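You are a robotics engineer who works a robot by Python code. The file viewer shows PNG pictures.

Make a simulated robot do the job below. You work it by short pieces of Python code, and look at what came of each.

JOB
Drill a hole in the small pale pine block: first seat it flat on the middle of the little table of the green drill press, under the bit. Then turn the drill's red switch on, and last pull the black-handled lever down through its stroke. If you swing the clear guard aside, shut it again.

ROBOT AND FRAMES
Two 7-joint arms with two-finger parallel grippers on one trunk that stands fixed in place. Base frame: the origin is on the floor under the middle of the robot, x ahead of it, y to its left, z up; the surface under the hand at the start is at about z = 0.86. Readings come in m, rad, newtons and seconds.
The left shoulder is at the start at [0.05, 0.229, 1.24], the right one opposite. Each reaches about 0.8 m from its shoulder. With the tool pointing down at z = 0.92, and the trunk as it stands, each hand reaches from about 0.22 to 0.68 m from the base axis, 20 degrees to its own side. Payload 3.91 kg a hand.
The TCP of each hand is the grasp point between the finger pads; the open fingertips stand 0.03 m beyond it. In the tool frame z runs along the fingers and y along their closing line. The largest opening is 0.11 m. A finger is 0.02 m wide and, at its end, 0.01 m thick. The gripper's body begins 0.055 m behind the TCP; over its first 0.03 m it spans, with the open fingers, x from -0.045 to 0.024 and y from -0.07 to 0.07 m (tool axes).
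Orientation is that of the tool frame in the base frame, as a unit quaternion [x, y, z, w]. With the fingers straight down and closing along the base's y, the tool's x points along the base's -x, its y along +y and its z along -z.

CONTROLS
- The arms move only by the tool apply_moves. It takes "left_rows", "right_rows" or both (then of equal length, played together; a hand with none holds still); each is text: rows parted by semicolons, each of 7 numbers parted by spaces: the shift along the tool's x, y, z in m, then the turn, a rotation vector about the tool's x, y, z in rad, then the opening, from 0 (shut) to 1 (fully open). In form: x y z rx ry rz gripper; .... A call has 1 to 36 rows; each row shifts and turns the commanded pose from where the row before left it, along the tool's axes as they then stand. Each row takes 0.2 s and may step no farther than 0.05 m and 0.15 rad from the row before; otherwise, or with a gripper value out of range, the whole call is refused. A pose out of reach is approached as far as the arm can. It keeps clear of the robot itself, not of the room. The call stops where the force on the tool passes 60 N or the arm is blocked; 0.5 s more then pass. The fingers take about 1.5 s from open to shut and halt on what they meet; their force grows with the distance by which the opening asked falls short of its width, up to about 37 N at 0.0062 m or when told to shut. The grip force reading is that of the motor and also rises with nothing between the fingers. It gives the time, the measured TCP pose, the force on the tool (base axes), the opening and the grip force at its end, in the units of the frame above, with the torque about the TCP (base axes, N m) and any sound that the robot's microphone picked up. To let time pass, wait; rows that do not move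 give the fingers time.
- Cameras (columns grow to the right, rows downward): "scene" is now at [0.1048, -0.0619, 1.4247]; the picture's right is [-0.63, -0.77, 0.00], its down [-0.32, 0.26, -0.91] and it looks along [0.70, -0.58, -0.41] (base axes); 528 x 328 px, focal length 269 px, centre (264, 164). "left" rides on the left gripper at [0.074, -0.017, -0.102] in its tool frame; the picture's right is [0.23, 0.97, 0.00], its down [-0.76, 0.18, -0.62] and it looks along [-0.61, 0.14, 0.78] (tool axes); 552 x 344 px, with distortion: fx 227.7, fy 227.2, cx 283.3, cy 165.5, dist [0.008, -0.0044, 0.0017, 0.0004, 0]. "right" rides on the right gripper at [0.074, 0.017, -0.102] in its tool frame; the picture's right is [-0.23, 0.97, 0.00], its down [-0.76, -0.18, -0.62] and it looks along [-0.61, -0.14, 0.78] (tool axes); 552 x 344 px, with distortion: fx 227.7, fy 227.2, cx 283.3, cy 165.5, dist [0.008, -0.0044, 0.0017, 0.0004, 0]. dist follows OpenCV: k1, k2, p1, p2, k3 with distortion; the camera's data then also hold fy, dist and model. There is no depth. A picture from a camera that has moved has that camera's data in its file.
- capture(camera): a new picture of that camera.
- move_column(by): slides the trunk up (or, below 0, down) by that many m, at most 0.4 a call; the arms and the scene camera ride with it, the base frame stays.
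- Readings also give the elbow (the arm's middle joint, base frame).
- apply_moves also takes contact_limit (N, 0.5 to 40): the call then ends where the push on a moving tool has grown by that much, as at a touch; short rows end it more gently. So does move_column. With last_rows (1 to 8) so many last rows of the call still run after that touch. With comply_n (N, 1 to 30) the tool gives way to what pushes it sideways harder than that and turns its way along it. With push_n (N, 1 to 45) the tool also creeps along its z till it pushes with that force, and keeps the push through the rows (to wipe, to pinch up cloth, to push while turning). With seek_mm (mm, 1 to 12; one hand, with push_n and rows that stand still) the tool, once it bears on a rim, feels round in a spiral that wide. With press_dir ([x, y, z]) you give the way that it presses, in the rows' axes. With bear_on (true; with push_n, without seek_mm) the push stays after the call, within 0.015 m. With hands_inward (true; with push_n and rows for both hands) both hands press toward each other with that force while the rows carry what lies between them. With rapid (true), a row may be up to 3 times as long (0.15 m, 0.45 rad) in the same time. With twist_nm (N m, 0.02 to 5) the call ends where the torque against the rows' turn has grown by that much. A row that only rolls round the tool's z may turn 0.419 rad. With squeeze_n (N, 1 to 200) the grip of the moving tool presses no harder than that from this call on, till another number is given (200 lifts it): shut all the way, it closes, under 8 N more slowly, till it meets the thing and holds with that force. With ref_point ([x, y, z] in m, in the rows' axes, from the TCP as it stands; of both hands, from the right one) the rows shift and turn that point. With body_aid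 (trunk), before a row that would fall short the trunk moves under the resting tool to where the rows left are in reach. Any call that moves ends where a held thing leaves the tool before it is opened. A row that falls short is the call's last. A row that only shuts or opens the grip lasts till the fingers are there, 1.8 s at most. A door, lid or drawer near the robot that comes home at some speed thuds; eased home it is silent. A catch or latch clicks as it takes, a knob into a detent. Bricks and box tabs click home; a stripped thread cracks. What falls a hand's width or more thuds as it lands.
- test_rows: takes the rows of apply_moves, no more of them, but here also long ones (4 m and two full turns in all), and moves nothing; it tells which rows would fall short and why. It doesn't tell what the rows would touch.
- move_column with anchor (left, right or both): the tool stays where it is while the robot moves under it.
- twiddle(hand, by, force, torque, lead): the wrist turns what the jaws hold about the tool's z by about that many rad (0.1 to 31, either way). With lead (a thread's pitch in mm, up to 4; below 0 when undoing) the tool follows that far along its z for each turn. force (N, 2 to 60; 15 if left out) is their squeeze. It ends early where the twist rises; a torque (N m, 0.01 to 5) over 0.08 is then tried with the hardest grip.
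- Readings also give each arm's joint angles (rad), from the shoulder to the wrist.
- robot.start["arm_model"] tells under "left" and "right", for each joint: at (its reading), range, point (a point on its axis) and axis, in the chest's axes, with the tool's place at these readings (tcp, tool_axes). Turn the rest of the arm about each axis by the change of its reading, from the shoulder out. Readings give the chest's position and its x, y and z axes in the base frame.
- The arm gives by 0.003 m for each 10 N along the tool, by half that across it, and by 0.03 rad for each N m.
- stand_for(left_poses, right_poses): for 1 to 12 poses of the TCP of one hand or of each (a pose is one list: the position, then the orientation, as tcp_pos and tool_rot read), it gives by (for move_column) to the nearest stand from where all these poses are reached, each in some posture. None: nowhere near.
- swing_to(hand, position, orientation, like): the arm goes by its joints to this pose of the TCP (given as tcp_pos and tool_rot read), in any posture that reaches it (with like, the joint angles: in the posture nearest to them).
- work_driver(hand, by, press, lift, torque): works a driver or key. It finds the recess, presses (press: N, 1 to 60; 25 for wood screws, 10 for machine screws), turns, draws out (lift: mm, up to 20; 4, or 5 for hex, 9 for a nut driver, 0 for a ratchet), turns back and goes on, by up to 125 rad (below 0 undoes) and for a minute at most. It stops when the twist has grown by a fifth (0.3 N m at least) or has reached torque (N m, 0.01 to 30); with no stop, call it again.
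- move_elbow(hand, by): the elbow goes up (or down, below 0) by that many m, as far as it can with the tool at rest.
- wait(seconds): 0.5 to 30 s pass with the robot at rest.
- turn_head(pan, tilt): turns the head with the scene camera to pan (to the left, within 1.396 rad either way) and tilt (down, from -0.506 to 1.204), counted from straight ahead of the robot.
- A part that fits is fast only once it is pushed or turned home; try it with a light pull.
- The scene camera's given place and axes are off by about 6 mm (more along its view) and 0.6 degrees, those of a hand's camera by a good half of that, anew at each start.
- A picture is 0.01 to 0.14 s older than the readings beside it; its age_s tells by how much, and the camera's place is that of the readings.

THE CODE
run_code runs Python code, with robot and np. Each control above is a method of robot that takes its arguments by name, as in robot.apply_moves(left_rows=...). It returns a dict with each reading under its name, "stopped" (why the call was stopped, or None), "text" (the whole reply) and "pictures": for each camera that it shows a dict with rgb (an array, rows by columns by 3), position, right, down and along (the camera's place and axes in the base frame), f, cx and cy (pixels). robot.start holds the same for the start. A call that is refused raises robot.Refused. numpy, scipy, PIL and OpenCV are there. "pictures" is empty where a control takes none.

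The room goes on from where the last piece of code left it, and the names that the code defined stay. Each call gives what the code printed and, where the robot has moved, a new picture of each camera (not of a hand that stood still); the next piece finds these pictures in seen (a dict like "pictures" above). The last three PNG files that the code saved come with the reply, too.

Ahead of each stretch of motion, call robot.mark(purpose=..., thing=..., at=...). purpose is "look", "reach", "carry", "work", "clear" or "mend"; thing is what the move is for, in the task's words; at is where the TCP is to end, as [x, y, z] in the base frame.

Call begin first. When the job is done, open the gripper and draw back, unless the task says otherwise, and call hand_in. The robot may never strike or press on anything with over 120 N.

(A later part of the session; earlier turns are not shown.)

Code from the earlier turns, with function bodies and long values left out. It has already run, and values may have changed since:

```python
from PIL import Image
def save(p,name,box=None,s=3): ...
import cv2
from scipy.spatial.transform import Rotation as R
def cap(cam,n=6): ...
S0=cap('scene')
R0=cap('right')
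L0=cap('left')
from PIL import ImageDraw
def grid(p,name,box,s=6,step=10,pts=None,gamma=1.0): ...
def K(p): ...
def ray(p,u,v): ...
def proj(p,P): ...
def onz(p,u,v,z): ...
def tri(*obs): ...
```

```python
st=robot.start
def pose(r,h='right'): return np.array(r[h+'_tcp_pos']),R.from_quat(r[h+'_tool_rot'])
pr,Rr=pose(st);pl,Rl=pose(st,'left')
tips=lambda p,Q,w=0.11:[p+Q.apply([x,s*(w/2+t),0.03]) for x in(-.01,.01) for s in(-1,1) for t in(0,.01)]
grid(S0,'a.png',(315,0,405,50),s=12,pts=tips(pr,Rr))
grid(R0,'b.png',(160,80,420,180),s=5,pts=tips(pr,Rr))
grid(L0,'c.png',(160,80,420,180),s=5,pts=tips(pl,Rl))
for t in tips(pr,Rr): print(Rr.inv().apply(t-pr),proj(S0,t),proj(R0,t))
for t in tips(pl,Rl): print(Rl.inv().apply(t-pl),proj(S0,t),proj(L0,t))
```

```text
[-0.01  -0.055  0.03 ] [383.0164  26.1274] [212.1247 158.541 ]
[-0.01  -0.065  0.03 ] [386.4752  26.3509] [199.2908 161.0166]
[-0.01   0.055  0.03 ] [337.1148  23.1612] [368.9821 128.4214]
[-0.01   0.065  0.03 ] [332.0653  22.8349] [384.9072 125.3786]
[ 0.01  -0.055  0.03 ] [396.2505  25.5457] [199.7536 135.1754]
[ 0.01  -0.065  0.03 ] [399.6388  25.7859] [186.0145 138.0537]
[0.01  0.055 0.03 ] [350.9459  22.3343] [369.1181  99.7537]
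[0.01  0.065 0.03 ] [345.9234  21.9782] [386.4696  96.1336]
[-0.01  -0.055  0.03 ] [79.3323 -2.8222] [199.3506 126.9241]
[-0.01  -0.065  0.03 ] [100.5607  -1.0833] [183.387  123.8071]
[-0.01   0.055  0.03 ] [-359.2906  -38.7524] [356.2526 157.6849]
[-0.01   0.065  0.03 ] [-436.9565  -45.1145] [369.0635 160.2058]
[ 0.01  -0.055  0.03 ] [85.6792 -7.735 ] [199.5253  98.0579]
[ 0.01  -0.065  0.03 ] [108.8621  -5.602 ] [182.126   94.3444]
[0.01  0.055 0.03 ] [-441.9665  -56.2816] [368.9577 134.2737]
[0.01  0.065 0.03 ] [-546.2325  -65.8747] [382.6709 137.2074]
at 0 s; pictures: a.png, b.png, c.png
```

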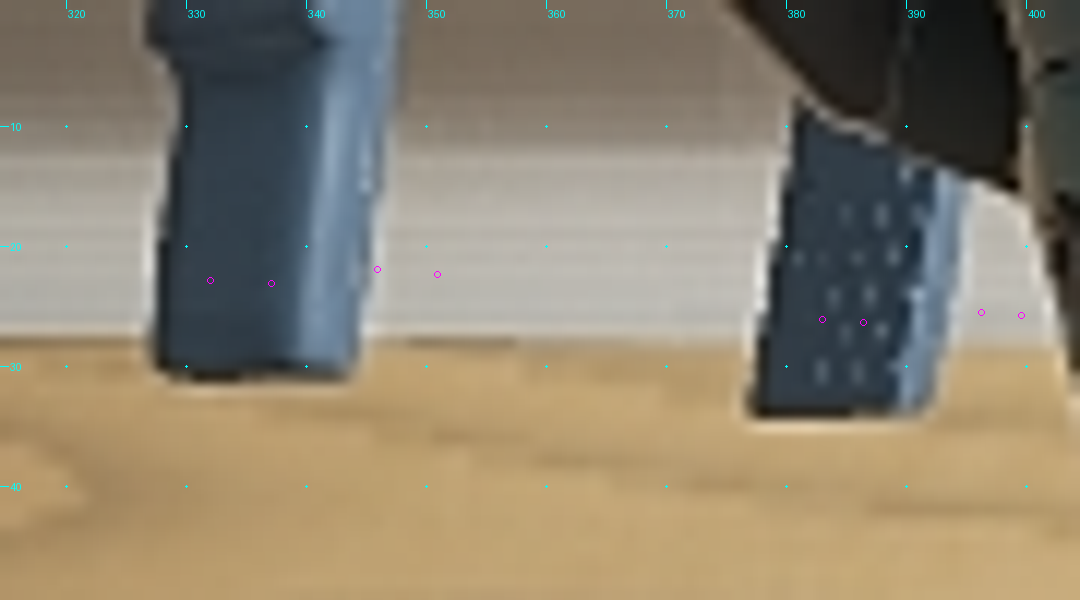

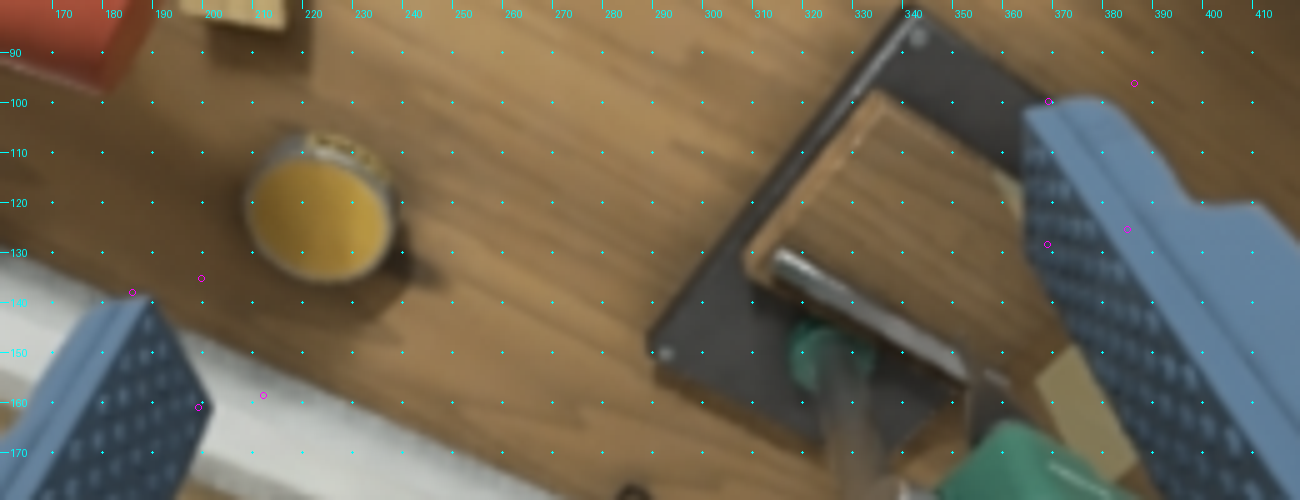

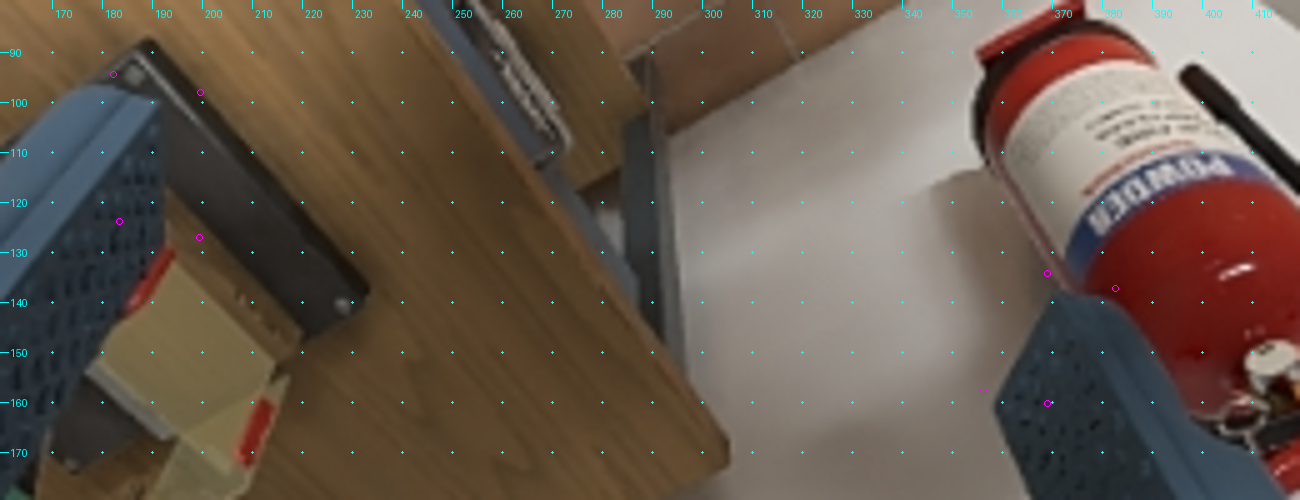

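```python
from scipy.optimize import least_squares
V={'S0':('scene',S0),'R0':('right',R0),'L0':('left',L0)}
OBS={
'sFR':{'S0':(215,286.5),'R0':(343.2,86.7),'L0':(186.5,94.2)},
'sFL':{'S0':(137.3,279.8),'L0':(228,140.3)},
'sBR':{'S0':(236,219.5),'R0':(292.7,150.2)},
'fenceR':{'S0':(227.3,233),'R0':(315,130.0)},
'gBR':{'S0':(191.7,254.5),'R0':(357.5,113.5)},
'swtip':{'S0':(143.5,174.5),'R0':(394,187.7),'L0':(183.5,196.5)},
'bFarL':{'S0':(338.7,241.7),'R0':(216.5,85.5),'L0':(38.3,30.4)},
'bFarR':{'S0':(355.8,238.5),'R0':(195.5,82),'L0':(9.8,14.2)},
'bNearL':{'S0':(367.8,277),'R0':(215.7,33)},
'bNearR':{'S0':(387.5,272.5),'R0':(191.7,28.5)},
'bNearLb':{'S0':(366.5,286),'R0':(217.7,31)},
'mark':{'S0':(361.7,256),'R0':(205,58.7)},
'tin':{'S0':(313,219),'R0':(223.2,123.5),'L0':(44.5,75.3)},
'gs':{'S0':(392.2,272.4),'R0':(185,28.2)},
'gSideTopB':{'S0':(150.7,190.5),'L0':(184.2,191)},
'gSideTopF':{'S0':(130.7,212),'L0':(209.3,177.5)},
'gSideBotF':{'S0':(138.8,250.5),'L0':(217.5,154.3)},
'gFrontBL':{'S0':(144,250.3),'L0':(214.7,151.8)},
'benchFL':{'R0':(477,122),'L0':(305.3,173)},
}
FIX=[('R0',pr,Rr,(.01,-.055),(189.3,138.7)),('R0',pr,Rr,(-.01,-.055),(202.3,161)),('R0',pr,Rr,(.01,.055),(364,101.8)),('R0',pr,Rr,(-.01,.055),(364.3,130)),
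('L0',pl,Rl,(.01,-.055),(191.7,100)),('L0',pl,Rl,(.01,.055),(371,138.3)),('L0',pl,Rl,(-.01,.055),(358.3,161)),
('S0',pr,Rr,(-.01,-.055),(376.7,34.3)),('S0',pr,Rr,(.01,-.055),(389,34)),('S0',pr,Rr,(.01,.055),(344,30.8))]
CN=['scene','right','left']
CAL={c:np.zeros(6) for c in CN}
def corr(p,c):
    M=np.array([p['right'],p['down'],p['along']]).T
    U,_,Vt=np.linalg.svd(M);M=U@Vt
    q=dict(p); q['position']=np.array(p['position'])+M@c[:3]
    M2=M@R.from_rotvec(c[3:]).as_matrix()
    q['right'],q['down'],q['along']=M2.T
    return q
def fproj(p,P):
    d=np.array(P,float)-p['position']; z=d@p['along']; x=d@p['right']/z;y=d@p['down']/z
    if 'dist' in p:
        k1,k2,p1,p2,k3=p['dist'];r2=x*x+y*y;g=1+k1*r2+k2*r2*r2
        x,y=x*g+2*p1*x*y+p2*(r2+2*x*x),y*g+p1*(r2+2*y*y)+2*p2*x*y
    return np.array([p['f']*x+p['cx'],p.get('fy',p['f'])*y+p['cy']])
def CONS(X):
    r=[]
    for a,b in [('sFR','sFL'),('sFR','sBR'),('bFarL','bFarR'),('bFarL','bNearL'),('bFarL','bNearR'),('bFarL','mark'),('gSideTopB','gSideTopF'),('gBR','gFrontBL')]: r.append((X[a][2]-X[b][2])/0.0005)
    r+=list((X['gSideTopF'][:2]-X['gSideBotF'][:2])/0.001)+list((X['bNearL'][:2]-X['bNearLb'][:2])/0.0005)
    r.append((X['bNearLb'][2]-0.86)/0.006)
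    u=lambda v:v/np.linalg.norm(v)
    r.append(u(X['sFL']-X['sFR'])@u(X['sBR']-X['sFR'])/0.003)
    return r
PTS={}
def BA(verbose=True):
    global CAL,PTS,C
    names=list(OBS)
    x0=np.concatenate([CAL[c] for c in CN]+[[0.03,0]]+[PTS[n] if n in PTS else tri(*[(corr(V[v][1],CAL[V[v][0]]),)+tuple(uv[:2]) for v,uv in OBS[n].items()])[0] for n in names])
    def f(x,det=False):
        cal={c:x[6*i:6*i+6] for i,c in enumerate(CN)}; tz,ty=x[18:20]
        X={n:x[20+3*i:23+3*i] for i,n in enumerate(names)}
        Cc={v:corr(p,cal[c]) for v,(c,p) in V.items()}
        r=[];D={}
        for n in names:
            for v,uv in OBS[n].items():
                e=fproj(Cc[v],X[n])-uv[:2]; r+=list(e/(uv[2] if len(uv)>2 else 0.6)); D.setdefault(n,{})[v]=np.round(e,1).tolist()
        for i,(v,p,Q,xy,uv) in enumerate(FIX):
            e=fproj(Cc[v],p+Q.apply([xy[0],xy[1]+np.sign(xy[1])*ty,tz]))-uv; r+=list(e/1.0); D.setdefault('fix',{})[v+str(i)]=np.round(e,1).tolist()
        r+=list(cal['scene']/[.006,.006,.009,.0105,.0105,.0105])
        for c in('right','left'): r+=list(cal[c]/[.0035,.0035,.005,.006,.006,.006])
        r+=[(tz-.03)/.003,ty/.001]; r+=CONS(X)
        return (cal,X,Cc,D,tz,ty) if det else np.array(r)
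    s=least_squares(f,x0,loss='soft_l1',f_scale=2,x_scale=0.01)
    CAL,PTS,C,D,tz,ty=f(s.x,True)
    print('cost',s.cost,'tip',tz,ty,CAL)
    if verbose:
        for n in names: print(n,PTS[n],D[n])
        print(D['fix'])
BA()
```

```text
cost 22.796115602345814 tip 0.029070892874697666 0.0013015663804505312 {'scene': array([ 0.0028, -0.0045, -0.0044,  0.0056,  0.016 , -0.0119]), 'right': array([ 0.0045, -0.0022,  0.0012, -0.006 ,  0.003 ,  0.0013]), 'left': array([ 0.0018, -0.0016,  0.0033,  0.0026, -0.0023,  0.0005])}
sFR [ 0.5347 -0.2833  0.8947] {'S0': [-0.0, 0.1], 'R0': [0.1, 0.2], 'L0': [-0.1, -0.1]}
sFL [ 0.673  -0.1456  0.8947] {'S0': [0.1, -0.1], 'L0': [0.2, -0.1]}
sBR [ 0.7284 -0.4778  0.8947] {'S0': [0.0, -0.0], 'R0': [-0.0, -0.0]}
fenceR [ 0.6373 -0.3874  0.9392] {'S0': [0.2, 0.1], 'R0': [0.2, 0.2]}
gBR [ 0.595  -0.2597  0.9646] {'S0': [0.2, 0.1], 'R0': [0.2, 0.2]}
swtip [ 0.7232 -0.2158  1.1436] {'S0': [-0.0, -0.1], 'R0': [-0.3, -2.9], 'L0': [-0.0, 2.5]}
bFarL [ 0.4455 -0.6537  0.8937] {'S0': [-0.4, 0.2], 'R0': [-0.1, 0.2], 'L0': [-0.1, -0.3]}
bFarR [ 0.4214 -0.7095  0.8937] {'S0': [0.0, -0.2], 'R0': [0.1, 0.0], 'L0': [0.0, -0.1]}
bNearL [ 0.3159 -0.6004  0.8937] {'S0': [0.3, 0.2], 'R0': [-0.3, 0.0]}
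bNearR [ 0.2924 -0.6553  0.8937] {'S0': [0.1, -0.2], 'R0': [0.2, -0.1]}
bNearLb [ 0.3157 -0.6005  0.8632] {'S0': [-0.4, -0.0], 'R0': [0.2, 0.1]}
mark [ 0.3679 -0.6546  0.8938] {'S0': [-0.1, 0.2], 'R0': [-0.1, 0.1]}
tin [ 0.5695 -0.6829  0.8942] {'S0': [-0.0, -0.0], 'R0': [0.0, 0.1], 'L0': [0.0, -0.1]}
gs [ 0.2885 -0.6768  0.8825] {'S0': [-0.0, -0.0], 'R0': [-0.0, -0.0]}
gSideTopB [ 0.7683 -0.238   1.073 ] {'S0': [0.1, -0.4], 'L0': [0.3, -0.2]}
gSideTopF [ 0.6943 -0.1664  1.073 ] {'S0': [-0.2, 0.1], 'L0': [-0.4, -0.2]}
gSideBotF [ 0.6942 -0.1665  0.9598] {'S0': [0.2, 0.2], 'L0': [0.2, 0.4]}
gFrontBL [ 0.6812 -0.1754  0.9646] {'S0': [0.1, 0.1], 'L0': [0.0, 0.2]}
benchFL [0.7817 0.171  0.8593] {'R0': [0.1, 0.5], 'L0': [0.0, -0.6]}
{'R00': [-0.2, -0.6], 'R01': [0.1, 0.4], 'R02': [0.2, -0.3], 'R03': [0.0, 0.4], 'L04': [0.5, -0.0], 'L05': [-0.1, -0.6], 'L06': [-0.5, 0.4], 'S07': [-0.1, -0.2], 'S08': [0.3, -0.1], 'S09': [-0.4, -0.2]}
at 0 s; pictures: none, as the robot has not moved
```

```python
OBS['swtip'].pop('R0'); BA(False)
def setD():
    global O,Dm
    l=PTS['sFL']-PTS['sFR'];b=PTS['sBR']-PTS['sFR']
    yaw=(np.arctan2(b[1],b[0])+np.arctan2(l[1],l[0])-np.pi/2)/2
    Dm=R.from_euler('z',yaw).as_matrix();O=(PTS['sFL']+PTS['sFR'])/2;O[2]=0
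    print('yaw',np.degrees(yaw),O)
setD()
toD=lambda P:Dm.T@(np.array(P)-O)
frD=lambda P:O+Dm@np.array(P,float)
def onD(v,u,w,ax,val):
    o,d=ray(C[v],u,w);o=toD(o);d=Dm.T@d;return o+d*(val-o[ax])/d[ax]
for n in PTS: print(n,toD(PTS[n]))
T=lambda **k:(lambda r:(toD(r[0]),r[1]))(tri(*[(C[v],)+uv for v,uv in k.items()]))
print('tableFRtop',T(S0=(219,266.3),R0=(337,101)))
print('tableFRbot',T(S0=(219.3,274.5),R0=(334.7,97)))
print('hub end',T(S0=(212.3,160.5),R0=(336,181)))
print('chuck bottom',onD('S0',184.3,201.5,1,0),'chuck top',onD('S0',181.7,184.5,1,0),'spindle',onD('S0',177.5,150.5,1,0),'col',onD('S0',200,226,1,0))
print('bit in R',onD('R0',353,149,1,0),onD('R0',357,158,1,0),onD('R0',374,196,1,0))
print('sw',T(S0=(143.5,174.5),R0=(394,187.7)))
print('cam',toD(C['S0']['position']),'shoulders',toD([.05,-.229,1.24]),toD([.05,.229,1.24]))
```

```text
cost 9.809662009568342 tip 0.02930125370641111 0.0014943501456153609 {'scene': array([ 0.0028, -0.0045, -0.0047,  0.0049,  0.0152, -0.011 ]), 'right': array([ 0.0041, -0.0022,  0.0005, -0.0059,  0.0052,  0.0031]), 'left': array([ 0.0015, -0.0016,  0.0033,  0.0035, -0.0005,  0.0007])}
yaw -45.07408165390014 [ 0.6029 -0.2132  0.    ]
sFR [-0.     -0.0973  0.8956]
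sFL [0.     0.0973 0.8956]
sBR [ 0.2743 -0.0973  0.8956]
fenceR [ 0.1467 -0.0978  0.9395]
gBR [ 0.0261 -0.0378  0.9655]
swtip [0.0653 0.0705 1.1546]
bFarL [ 0.1992 -0.4215  0.8939]
bFarR [ 0.2217 -0.4779  0.8939]
bNearL [ 0.0702 -0.4756  0.8939]
bNearR [ 0.0925 -0.5309  0.8938]
bNearLb [ 0.0702 -0.4757  0.8634]
mark [ 0.1452 -0.477   0.8939]
tin [ 0.3076 -0.3544  0.894 ]
gs [ 0.1049 -0.5488  0.8827]
gSideTopB [0.1304 0.0983 1.075 ]
gSideTopF [0.0282 0.0965 1.075 ]
gSideBotF [0.0282 0.0964 0.9623]
gFrontBL [0.0268 0.0819 0.9655]
benchFL [-0.1475  0.3969  0.8625]
tableFRtop (array([ 0.0375, -0.0979,  0.9243]), [0.0018, 0.0018])
tableFRbot (array([ 0.0383, -0.0982,  0.8951]), [0.0004, 0.0004])
hub end (array([ 0.1435, -0.0684,  1.164 ]), [0.0007, 0.0007])
chuck bottom [0.1061 0.     1.0622] chuck top [0.103  0.     1.1129] spindle [0.1027 0.     1.2024] col [0.1985 0.     0.9171]
bit in R [0.1057 0.     1.0208] [0.1052 0.     1.0657] [0.1035 0.     1.2132]
sw (array([0.0929, 0.0903, 1.1425]), [0.0037, 0.0037])
cam [-0.461  -0.2489  1.4307] shoulders [-0.3792 -0.4026  1.24  ] [-0.7035 -0.0792  1.24  ]
at 0 s; pictures: none, as the robot has not moved
```

```python
print('cover end c',T(S0=(367,216),R0=(189,80)))
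yc=T(S0=(367,216),R0=(189,80))[0][1]
print(onD('S0',368.5,197.5,1,yc),onD('S0',366.5,234.5,1,yc))
zc=T(S0=(367,216),R0=(189,80))[0][2]
for uv in [(196.5,62),(181,98),(177,45.5),(170,40),(157,91)]: print(uv,onD('R0',*uv,2,zc))
print('base corner',T(S0=(389.3,276),R0=(190.5,26.5)),onD('S0',373,240,2,.88))
print('housing',onD('S0',400,271,2,.88),onD('R0',175,26,2,.88))
print('brown',T(S0=(341.5,314.5),R0=(262,13)))
grid(S0,'a.png',(340,180,470,328),s=8)
grid(R0,'b.png',(60,0,280,120),s=6)
AM=robot.start['arm_model']
CH=np.array(st['chest position'])
def fk(q,h='right',chest=None,links=False):
    m=AM[h];Rm=np.eye(3);t=np.zeros(3);pts=[]
    for a,p,q0,qi in zip(m['axis'],m['point'],m['at'],q):
        a=np.array(a)/np.linalg.norm(a);p=np.array(p)
        pts.append(Rm@p+t)
        Ri=R.from_rotvec(a*(qi-q0)).as_matrix()
        t=t+Rm@(p-Ri@p);Rm=Rm@Ri
    ch=CH if chest is None else chest
    P=Rm@np.array(m['tcp'])+t+ch;Q=R.from_matrix(Rm@np.array(m['tool_axes']).T)
    return (P,Q,np.array(pts)+ch) if links else (P,Q)
def ik(P,Q,q0,h='right',chest=None,w=0.002):
    lo,hi=np.array(AM[h]['range']).T;q0=np.clip(q0,lo+1e-3,hi-1e-3)
    def f(q):
        p,r=fk(q,h,chest);return np.r_[p-P,0.2*(r*Q.inv()).as_rotvec(),w*(q-q0)]
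    s=least_squares(f,q0,bounds=(lo,hi));return s.x,np.linalg.norm(s.fun[:6])
p,r,l=fk([0,0,0,1.57,0,0,0],links=True);print(p,r.as_matrix(),l)
```

```text
cover end c (array([ 0.1671, -0.4768,  1.0135]), [0.0006, 0.0006])
[ 0.1817 -0.4768  1.0622] [ 0.1422 -0.4768  0.9715]
(196.5, 62) [ 0.1175 -0.4744  1.0135]
(181, 98) [ 0.223  -0.4794  1.0135]
(177, 45.5) [ 0.1067 -0.5224  1.0135]
(170, 40) [ 0.1039 -0.5385  1.0135]
(157, 91) [ 0.2365 -0.5356  1.0135]
base corner (array([ 0.0942, -0.5385,  0.8799]), [0.0001, 0.0001]) [ 0.2371 -0.5356  0.88  ]
housing [ 0.1149 -0.5731  0.88  ] [ 0.1146 -0.5731  0.88  ]
brown (array([-0.0315, -0.3936,  0.8798]), [0.0001, 0.0001])
[ 0.5588 -0.2298  0.9096] [[-0.0009  0.      1.    ]
 [-0.0001  1.     -0.    ]
 [-1.     -0.0001 -0.0009]] [[ 0.0488 -0.1653  1.24  ]
 [ 0.0488 -0.2297  1.24  ]
 [ 0.0488 -0.2297  1.147 ]
 [ 0.0689 -0.2297  0.93  ]
 [ 0.1648 -0.2298  0.9099]
 [ 0.3688 -0.2297  0.9097]
 [ 0.4238 -0.2297  0.9096]]
at 0 s; pictures: a.png, b.png
```

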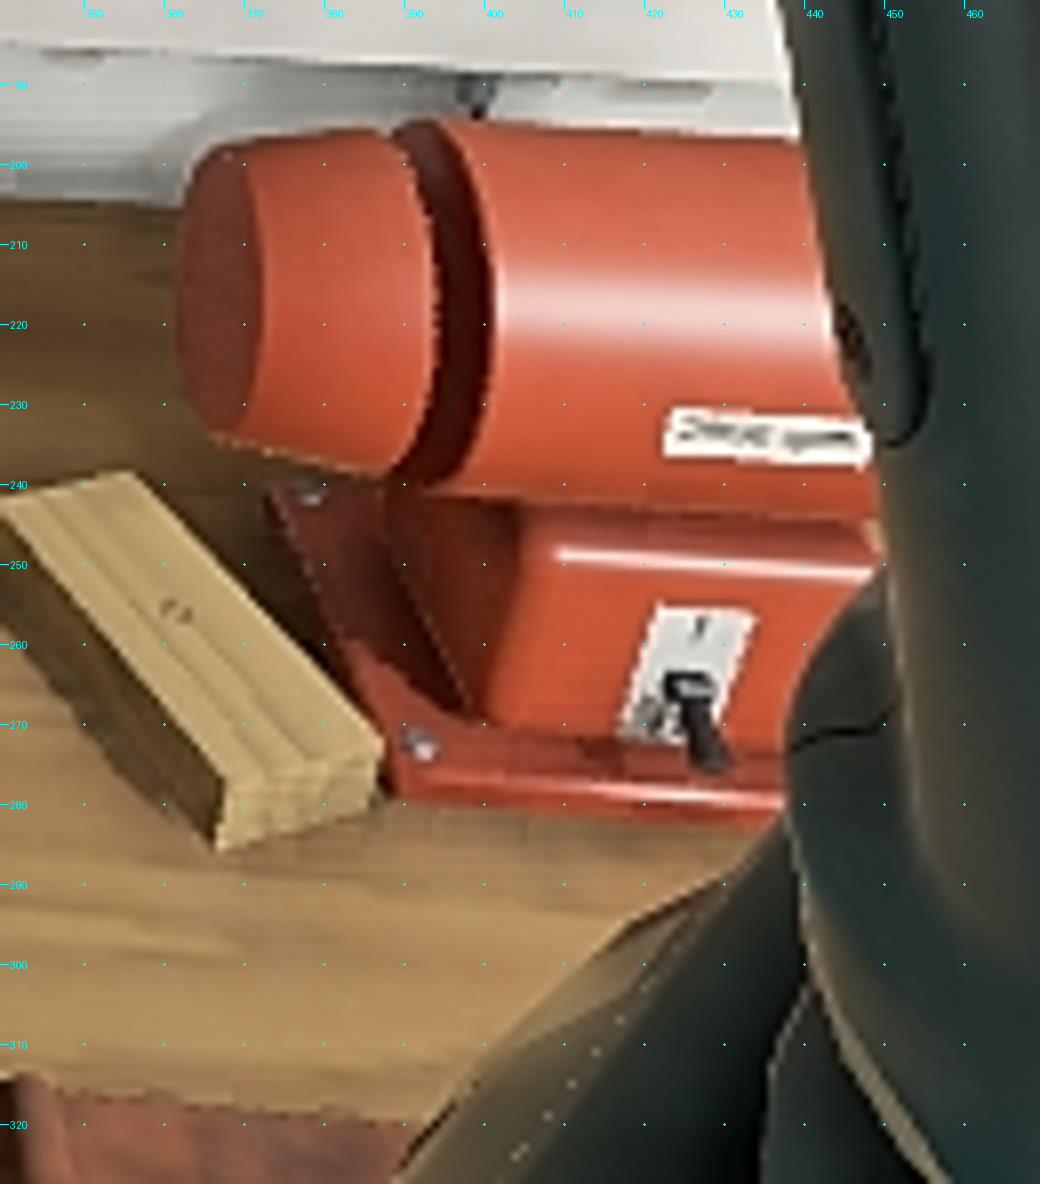

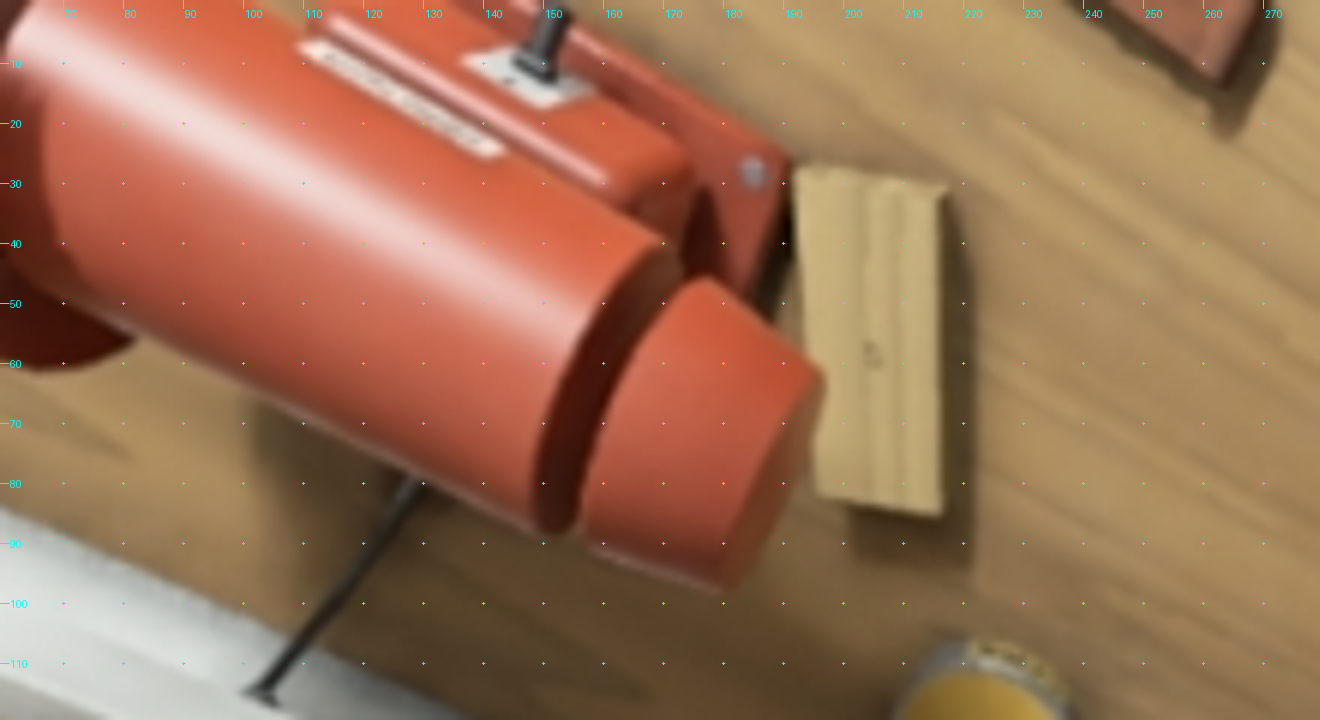

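```python
grid(S0,'a.png',(180,205,245,280),s=16,step=5,gamma=0.8)
print('lever',onD('S0',207.8,156,1,-.058),onD('S0',201.5,107.5,1,-.058),onD('S0',195.3,60.5,1,-.058))
def ori(z,xhint):
    z=np.array(z,float);z/=np.linalg.norm(z);x=np.array(xhint,float);x=x-z*(x@z);x/=np.linalg.norm(x)
    return R.from_matrix(np.array([x,np.cross(z,x),z]).T)
UP=np.array([0,0,1.])
def blockpose():
    c=np.mean([PTS[n] for n in('bFarL','bFarR','bNearL','bNearR')],0)
    a=PTS['bFarL']+PTS['bFarR']-PTS['bNearL']-PTS['bNearR'];a[2]=0;return c,a/np.linalg.norm(a)
bc,ba=blockpose();print(bc,ba)
phi=np.radians(30)
Qg=ori(ba*np.cos(phi)-UP*np.sin(phi),UP);Pg=bc-0.048*ba+UP*0.012
Qp=ori(Dm[:,1]*np.cos(phi)-UP*np.sin(phi),UP);Pp=frD([.104,-.048,.967])
Ppre=Pg-0.09*ba+UP*0.17
q0=np.array(st['right_joint angles'])
rng=np.random.default_rng(0);lo,hi=np.array(AM['right']['range']).T
sol=[]
for i in range(60):
    q,e=ik(Ppre,Qg,rng.uniform(lo,hi) if i else q0)
    if e<2e-3: sol.append(q)
sol.sort(key=lambda q:np.linalg.norm(q-q0))
for q in sol[:30]:
    path=np.array([fk(q0+(q-q0)*t)[0] for t in np.linspace(0,1,21)])
    d=Ppre-pr;d/=np.linalg.norm(d)
    qg,e1=ik(Pg,Qg,q);qp,e2=ik(Pp,Qp,qg)
    print(np.round(q,2),'elb',np.round(fk(q,links=True)[2][3],2),'dev',np.linalg.norm(np.cross(path-pr,d),axis=1).max().round(2),np.round(qg,2),np.round(qp,2),round(e1+e2,3))
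```

```text
lever [ 0.1443 -0.058   1.1748] [ 0.1246 -0.058   1.2998] [ 0.1085 -0.058   1.3987]
[ 0.3686 -0.653   0.8939] [ 0.9236 -0.3834  0.    ]
[ 2.97  0.71  1.76  2.18 -1.17 -0.99  0.27] elb [ 0.09 -0.45  1.46] dev 0.24 [ 2.97  1.38  2.1   1.69 -1.   -0.7  -0.14] [ 2.97  1.62  2.57  1.92 -1.9  -0.4  -0.15] 0.224
[ 2.87  0.7   1.78  2.18 -1.15 -1.06  0.31] elb [ 0.11 -0.44  1.46] dev 0.24 [ 2.91  1.37  2.15  1.69 -0.99 -0.71 -0.13] [ 2.97  1.62  2.57  1.92 -1.9  -0.4  -0.15] 0.224
[ 2.54  0.63  1.84  2.18 -1.07 -1.31  0.44] elb [ 0.19 -0.43  1.43] dev 0.23 [ 2.1   1.08  2.57  1.69 -0.85 -1.03  0.18] [ 1.67  0.13  2.57  1.04 -1.18 -1.24  0.9 ] 0.0
[ 2.08  0.52  1.86  2.18 -0.89 -1.65  0.67] elb [ 0.28 -0.4   1.36] dev 0.22 [ 1.65  0.67  2.46  1.69 -0.56 -1.37  0.59] [ 1.61  0.05  2.39  1.04 -1.02 -1.33  0.95] 0.0
[ 1.99  0.5   1.86  2.18 -0.84 -1.72  0.73] elb [ 0.29 -0.39  1.34] dev 0.22 [ 1.59  0.62  2.42  1.69 -0.51 -1.4   0.66] [ 1.58  0.03  2.33  1.04 -0.96 -1.36  0.97] 0.0
[ 1.81  0.45  1.85  2.18 -0.73 -1.84  0.85] elb [ 0.31 -0.38  1.3 ] dev 0.22 [ 1.48  0.52  2.36  1.69 -0.4  -1.47  0.79] [ 1.52 -0.02  2.19  1.04 -0.83 -1.42  1.02] 0.0
[ 1.5   0.38  1.81  2.18 -0.5  -2.01  1.11] elb [ 0.33 -0.36  1.22] dev 0.22 [ 1.28  0.36  2.22  1.69 -0.21 -1.54  1.02] [ 1.4  -0.09  1.94  1.04 -0.6  -1.52  1.13] 0.0
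[ 1.5   0.38  1.81  2.18 -0.5  -2.01  1.11] elb [ 0.33 -0.36  1.22] dev 0.22 [ 1.28  0.36  2.22  1.69 -0.21 -1.54  1.02] [ 1.4  -0.09  1.93  1.04 -0.6  -1.52  1.13] 0.0
[ 0.54  0.25  1.57  2.18  0.5  -2.01  2.17] elb [ 0.2  -0.33  0.99] dev 0.2 [ 0.51  0.08  1.6   1.69  0.49 -1.42  1.85] [ 0.93 -0.04  1.01  1.04  0.28 -1.59  1.61] 0.0
[ 0.54  0.25  1.57  2.18  0.5  -2.01  2.17] elb [ 0.2  -0.33  0.99] dev 0.2 [ 0.51  0.08  1.6   1.69  0.49 -1.42  1.85] [ 0.93 -0.04  1.01  1.04  0.28 -1.59  1.61] 0.0
[ 0.54  0.25  1.57  2.18  0.5  -2.01  2.17] elb [ 0.2  -0.33  0.99] dev 0.2 [ 0.51  0.08  1.6   1.69  0.49 -1.42  1.85] [ 0.93 -0.04  1.01  1.04  0.28 -1.59  1.61] 0.0
[ 0.54  0.25  1.57  2.18  0.5  -2.01  2.17] elb [ 0.2  -0.33  0.99] dev 0.2 [ 0.51  0.08  1.6   1.69  0.49 -1.42  1.85] [ 0.93 -0.04  1.01  1.04  0.28 -1.59  1.61] 0.0
[-0.1   0.31  1.4   2.18  0.93 -1.59  2.65] elb [ 0.02 -0.34  0.95] dev 0.19 [ 0.01  0.17  1.19  1.69  0.81 -1.1   2.28] [ 0.75  0.14  0.55  1.04  0.74 -1.46  1.84] 0.0
[-0.11  0.31  1.4   2.18  0.93 -1.58  2.66] elb [ 0.02 -0.34  0.95] dev 0.19 [ 0.01  0.17  1.18  1.69  0.81 -1.1   2.28] [ 0.75  0.15  0.54  1.04  0.75 -1.46  1.85] 0.0
[ 0.11  0.28  1.45  2.18 -2.32  1.74 -0.62] elb [ 0.08 -0.33  0.95] dev 0.07 [ 0.17  0.12  1.31  1.69 -2.42  1.21 -0.99] [ 0.79  0.08  0.68  1.04 -2.53  1.51 -1.36] 0.0
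[ 0.17  0.27  1.47  2.18 -2.37  1.79 -0.67] elb [ 0.1  -0.33  0.95] dev 0.07 [ 0.22  0.11  1.35  1.69 -2.46  1.25 -1.04] [ 0.81  0.06  0.73  1.04 -2.58  1.53 -1.38] 0.0
[ 1.5   0.38  1.81  2.18  2.64  2.01 -2.03] elb [ 0.33 -0.36  1.22] dev 0.17 [ 1.35  0.41  2.27  1.69  2.86  1.52 -2.2 ] [ 1.45 -0.07  2.03  1.04  2.46  1.49 -2.06] 0.0
[ 1.56  0.39  1.82  2.18  2.6   1.98 -2.09] elb [ 0.33 -0.37  1.23] dev 0.16 [ 1.35  0.41  2.27  1.69  2.86  1.52 -2.2 ] [ 1.45 -0.07  2.03  1.04  2.46  1.49 -2.06] 0.0
[-0.63  0.42  1.3   2.18 -2.01  1.13 -0.21] elb [-0.11 -0.37  1.02] dev 0.09 [-0.36  0.38  0.9   1.69 -2.16  0.76 -0.53] [ 0.68  0.31  0.25  1.04 -2.11  1.32 -1.18] 0.0
[ 0.54  0.25  1.57  2.18 -2.64  2.01 -0.97] elb [ 0.2  -0.33  0.99] dev 0.07 [ 0.51  0.08  1.6   1.69 -2.65  1.42 -1.29] [ 0.93 -0.04  1.01  1.04 -2.86  1.59 -1.53] 0.0
[ 0.54  0.25  1.57  2.18 -2.65  2.01 -0.97] elb [ 0.2  -0.33  0.99] dev 0.07 [ 0.51  0.08  1.6   1.69 -2.65  1.42 -1.29] [ 0.93 -0.04  1.01  1.04 -2.86  1.59 -1.53] 0.0
[ 0.54  0.25  1.57  2.18 -2.65  2.01 -0.98] elb [ 0.2  -0.33  0.99] dev 0.07 [ 0.51  0.08  1.6   1.69 -2.66  1.42 -1.29] [ 0.93 -0.04  1.01  1.04 -2.86  1.59 -1.53] 0.0
[-0.81  0.47  1.29  2.18 -1.97  0.98 -0.14] elb [-0.14 -0.39  1.05] dev 0.1 [-0.47  0.47  0.82  1.69 -2.13  0.64 -0.41] [ 0.67  0.35  0.17  1.04 -2.04  1.28 -1.16] 0.0
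[ 2.25  0.57  1.86  2.18  2.17  1.52 -2.57] elb [ 0.25 -0.41  1.39] dev 0.11 [ 1.76  0.78  2.51  1.69  2.49  1.29 -2.66] [ 1.65  0.1   2.51  1.04  2.01  1.27 -2.23] 0.0
[-0.91  0.49  1.28  2.18 -1.95  0.89 -0.09] elb [-0.16 -0.39  1.07] dev 0.1 [-0.54  0.52  0.78  1.69 -2.12  0.58 -0.34] [ 0.66  0.37  0.13  1.04 -2.    1.26 -1.15] 0.0
[ 2.32  0.58  1.86  2.18  2.15  1.47 -2.6 ] elb [ 0.23 -0.42  1.4 ] dev 0.1 [ 1.8   0.82  2.52  1.69  2.46  1.25 -2.71] [ 1.67  0.13  2.55  1.04  1.97  1.24 -2.24] 0.0
[ 2.33  0.59  1.86  2.18  2.14  1.46 -2.61] elb [ 0.23 -0.42  1.41] dev 0.1 [ 1.81  0.83  2.53  1.69  2.45  1.25 -2.72] [ 1.67  0.13  2.56  1.04  1.96  1.24 -2.24] 0.0
[ 2.38  0.6   1.85  2.18  2.12  1.43 -2.63] elb [ 0.22 -0.42  1.41] dev 0.1 [ 2.09  1.07  2.57  1.69  2.29  1.04 -2.95] [ 1.67  0.13  2.57  1.04  1.96  1.24 -2.24] 0.0
[ 2.47  0.62  1.84  2.18  2.09  1.36 -2.67] elb [ 0.2  -0.42  1.43] dev 0.09 [ 2.1   1.08  2.57  1.69  2.29  1.03 -2.96] [ 1.67  0.13  2.57  1.04  1.96  1.24 -2.24] 0.0
[-1.15  0.56  1.28  2.18 -1.92  0.68  0.03] elb [-0.18 -0.41  1.13] dev 0.12 [-0.67  0.65  0.7   1.69 -2.14  0.43 -0.14] [ 0.66  0.41  0.06  1.04 -1.93  1.22 -1.13] 0.0
at 0 s; pictures: a.png
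```

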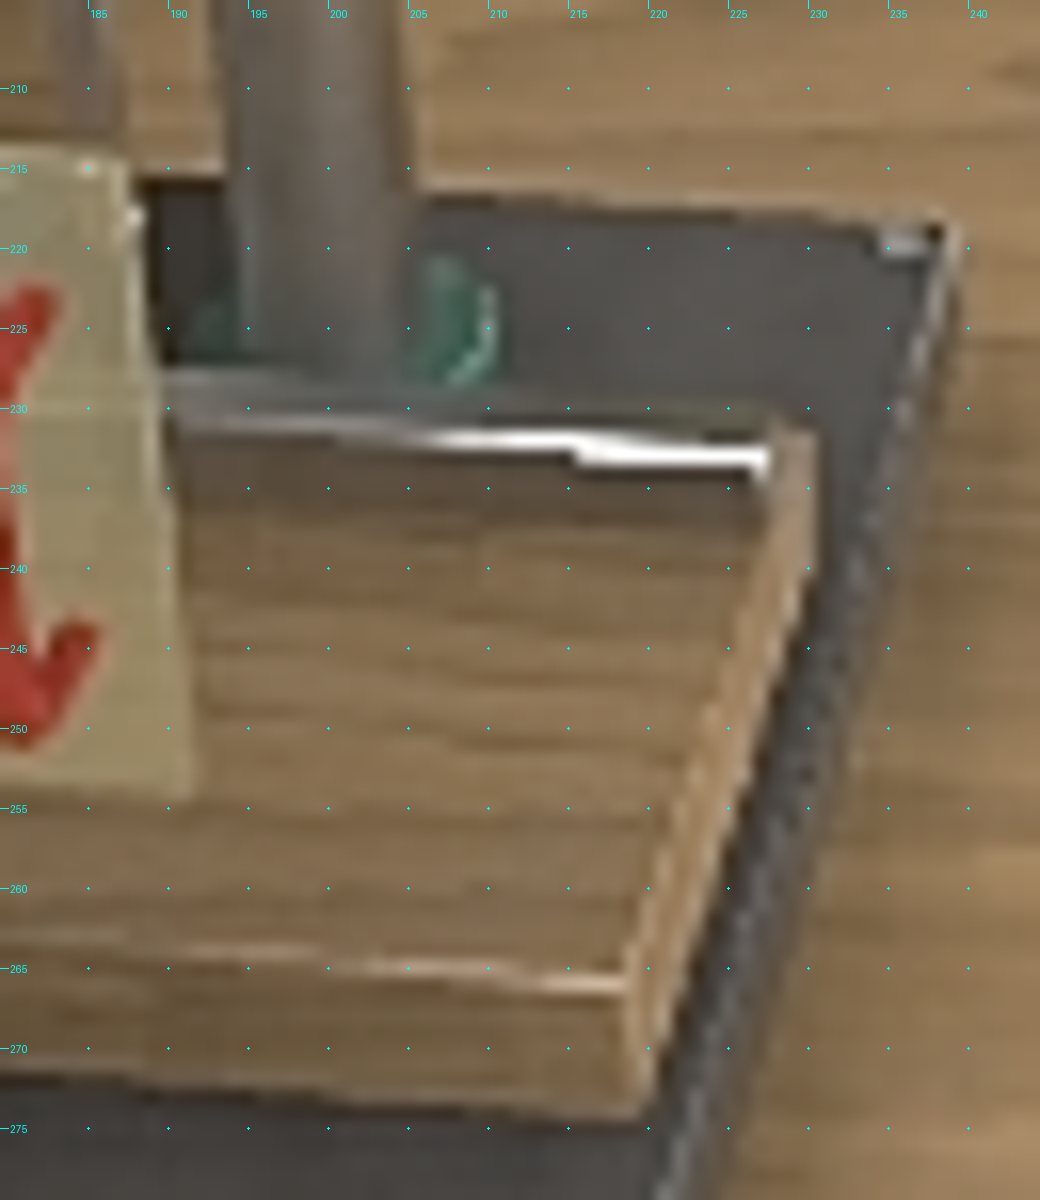

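```python
robot.mark(purpose='look',thing='small pale pine block',at=pr.tolist())
r=robot.turn_head(pan=-0.8,tilt=0.72);print(r['text'])
S1=cap('scene');V['S1']=('scene',S1);C['S1']=corr(S1,CAL['scene'])
grid(C['S1'],'a.png',(0,0,528,328),s=3,step=50,pts=PTS.values())
```

```text
time_s: 1.2
left_tcp_pos: [0.2852, -0.0367, 1.4766]
left_tool_rot: [0.0, 1.0, -0.001, 0.001]
left_ft_force: [0.3, 0.2, -0.3]
left_ft_torque: [0.0, 0.0, -0.02]
left_gripper_width: 0.1099
left_grip_force: 0.0
left_joint angles: [2.733, -0.017, -1.752, 0.995, -0.443, 2.011, -1.967]
left_elbow: [0.1755, 0.2041, 1.5217]
right_tcp_pos: [0.3286, -0.4266, 1.4771]
right_tool_rot: [0.001, 1.0, -0.001, 0.001]
right_ft_force: [0.6, -0.8, 0.5]
right_ft_torque: [-0.02, 0.01, -0.01]
right_gripper_width: 0.1099
right_grip_force: 0.0
right_joint angles: [2.742, -0.117, 1.913, 1.056, 0.461, 2.011, 2.152]
right_elbow: [0.1764, -0.2107, 1.5243]
trunk travel left (down, up): [-0.46, 0.043]
chest position: [-0.0012, -0.0007, 1.24]
chest axes: [[1.0, 0.0, 0.0], [0.0, 1.0, 0.0], [0.0, 0.0, 1.0]]
head pan, tilt: [-0.799, 0.721]
at 1 s; pictures: scene, a.png
```

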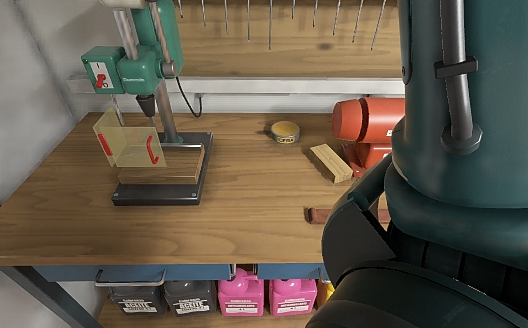

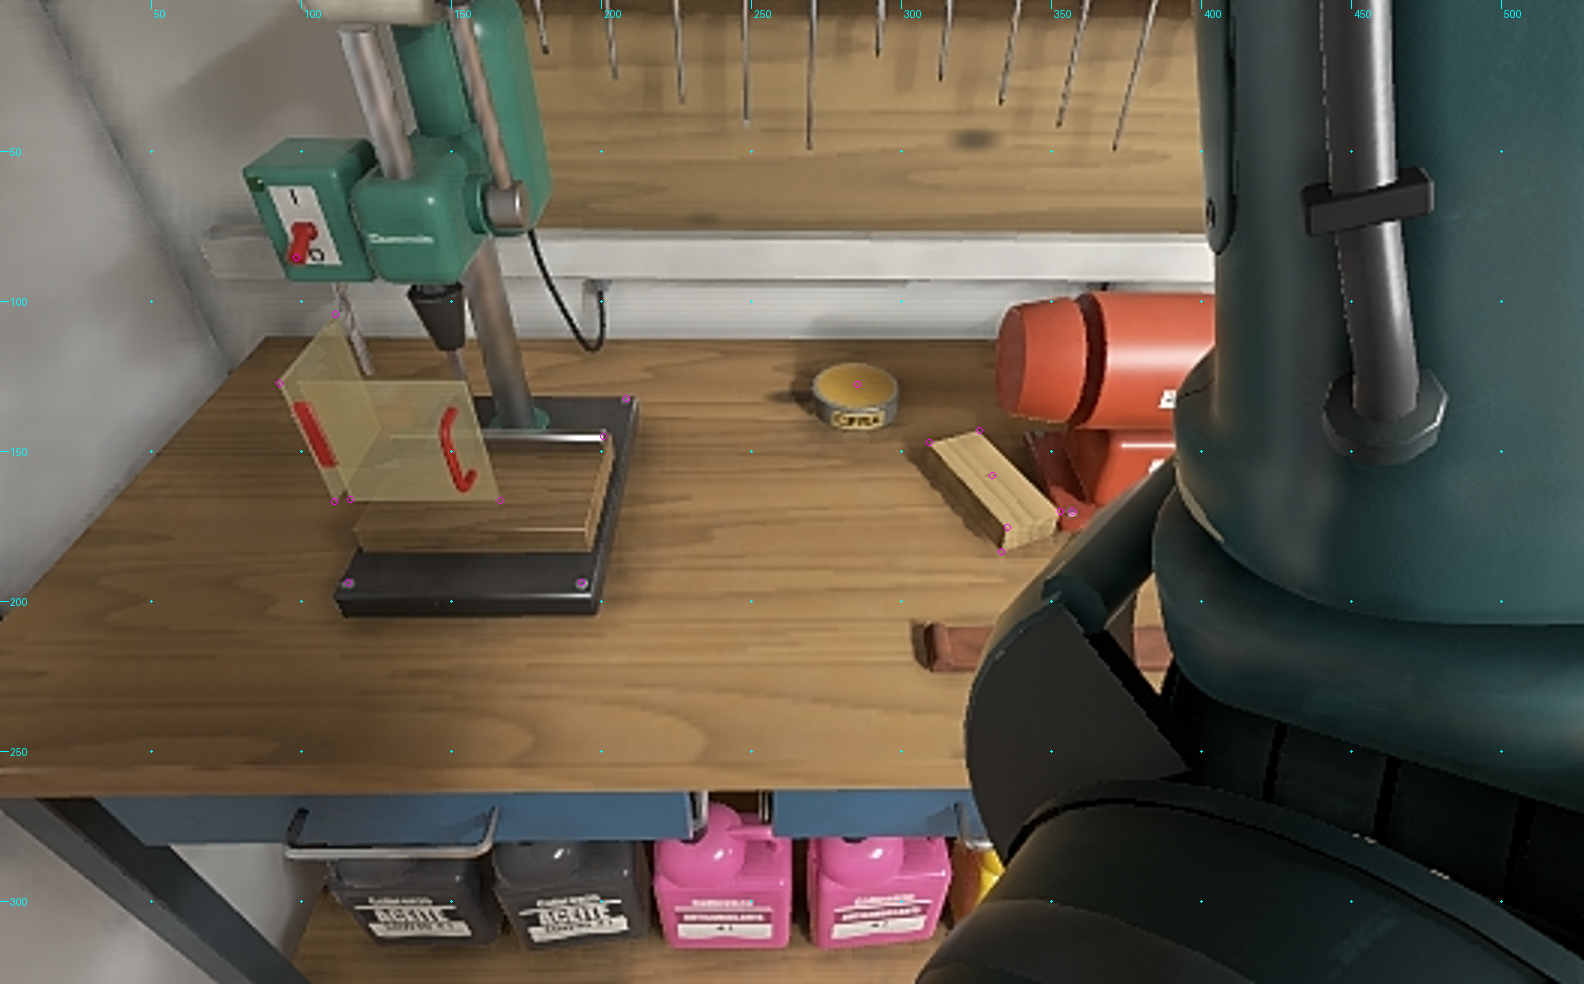

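```python
Ppre=Pg-0.10*ba+UP*0.13
qpre,e=ik(Ppre,Qg,[-0.65,0.45,1.25,2.1,-2.0,1.05,-0.2]);print(qpre,e)
for t in np.linspace(0,1,13):
    p,r_,l=fk(q0+(qpre-q0)*t,links=True)
    print(round(t,2),'tip',toD(p+r_.apply([0,0,.03])).round(3),'cam',toD(p+r_.apply([.074,.017,-.102])).round(3),'wr',toD(l[5]).round(3),'elb',toD(l[3]).round(3))
print(toD(pl))
print([onD('S1',*uv,2,.88) for uv in [(309,207),(309,223),(380,209),(385,223)]])
```

```text
[-0.6872  0.3359  1.2325  2.1562 -2.0017  1.0013 -0.2957] 5.389705437912231e-06
0.0 tip [-0.042 -0.346  1.447] cam [-0.106 -0.387  1.579] wr [-0.042 -0.346  1.667] elb [-0.302 -0.302  1.523]
0.08 tip [-0.013 -0.392  1.356] cam [-0.038 -0.384  1.506] wr [ 0.043 -0.316  1.554] elb [-0.242 -0.258  1.477]
0.17 tip [-0.013 -0.449  1.297] cam [ 0.01  -0.392  1.437] wr [ 0.095 -0.313  1.432] elb [-0.192 -0.225  1.411]
0.25 tip [-0.026 -0.499  1.276] cam [ 0.046 -0.406  1.374] wr [ 0.115 -0.334  1.314] elb [-0.157 -0.208  1.332]
0.33 tip [-0.033 -0.529  1.284] cam [ 0.072 -0.424  1.314] wr [ 0.107 -0.375  1.214] elb [-0.14  -0.207  1.246]
0.42 tip [-0.026 -0.534  1.3  ] cam [ 0.09  -0.446  1.254] wr [ 0.08  -0.427  1.14 ] elb [-0.14  -0.223  1.16 ]
0.5 tip [-0.004 -0.517  1.306] cam [ 0.094 -0.478  1.197] wr [ 0.041 -0.483  1.093] elb [-0.157 -0.257  1.082]
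0.58 tip [ 0.026 -0.49   1.288] cam [ 0.085 -0.518  1.15 ] wr [-0.001 -0.533  1.073] elb [-0.188 -0.304  1.017]
0.67 tip [ 0.053 -0.468  1.244] cam [ 0.064 -0.561  1.124] wr [-0.041 -0.572  1.074] elb [-0.23  -0.363  0.971]
0.75 tip [ 0.069 -0.46   1.183] cam [ 0.037 -0.595  1.121] wr [-0.074 -0.597  1.087] elb [-0.28  -0.428  0.947]
0.83 tip [ 0.07  -0.47   1.118] cam [ 0.011 -0.61   1.134] wr [-0.101 -0.607  1.105] elb [-0.331 -0.495  0.947]
0.92 tip [ 0.057 -0.494  1.062] cam [-0.01  -0.599  1.149] wr [-0.123 -0.606  1.121] elb [-0.379 -0.558  0.97 ]
1.0 tip [ 0.033 -0.523  1.021] cam [-0.032 -0.569  1.151] wr [-0.143 -0.596  1.131] elb [-0.419 -0.614  1.014]
[-0.3493 -0.1003  1.4766]
[array([-0.0304, -0.3894,  0.88  ]), array([-0.0794, -0.3824,  0.88  ]), array([-0.0372, -0.5676,  0.88  ]), array([-0.0799, -0.5649,  0.88  ])]
at 1 s; pictures: none, as the robot has not moved
```

```python
Ppre=Pg-0.10*ba+UP*0.15
qpre,e=ik(Ppre,Qg,[-0.65,0.45,1.25,2.1,-2.0,1.05,-0.2])
robot.mark(purpose='reach',thing='small pale pine block',at=Pg.tolist())
def show(r):
    global last
    last=r
    p,Q=pose(r)
    print('stopped',r['stopped'],'t',r['time_s'],'\npos',p,'D',toD(p),'F',r['right_ft_force'],'T',r['right_ft_torque'],'w',r['right_gripper_width'],r['right_grip_force'],'\nq',r['right_joint angles'],'elbD',toD(r['right_elbow']),'chest',r['chest position'])
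    known=('time_s','left_','right_','trunk','chest','head')
    for l in r['text'].split('\n'):
        if not l.startswith(known) or 'mean' in l: print('>>',l)
def view(n,cam):
    p=cap(cam);V[n]=(cam,p);C[n]=corr(p,CAL[cam]);return C[n]
r=robot.swing_to(hand='right',position=Ppre.tolist(),orientation=Qg.as_quat().tolist(),like=qpre.tolist());show(r)
grid(view('R2','right'),'a.png',(0,0,552,344),s=3,step=50,pts=PTS.values())
grid(view('S2','scene'),'b.png',(0,0,528,328),s=3,step=50,pts=tips(*pose(r)))
r2=r
```

```text
stopped None t 8.9 
pos [ 0.2321 -0.5961  1.0551] D [ 0.0093 -0.5329  1.0551] F [-0.2, 0.4, 0.1] T [0.0, 0.0, 0.01] w 0.1099 0.1 
q [-0.836, 0.407, 1.255, 2.178, -1.953, 0.915, -0.192] elbD [-0.4215 -0.6429  1.0479] chest [-0.0012, -0.0007, 1.2399]
at 9 s; pictures: scene, right, a.png, b.png
```

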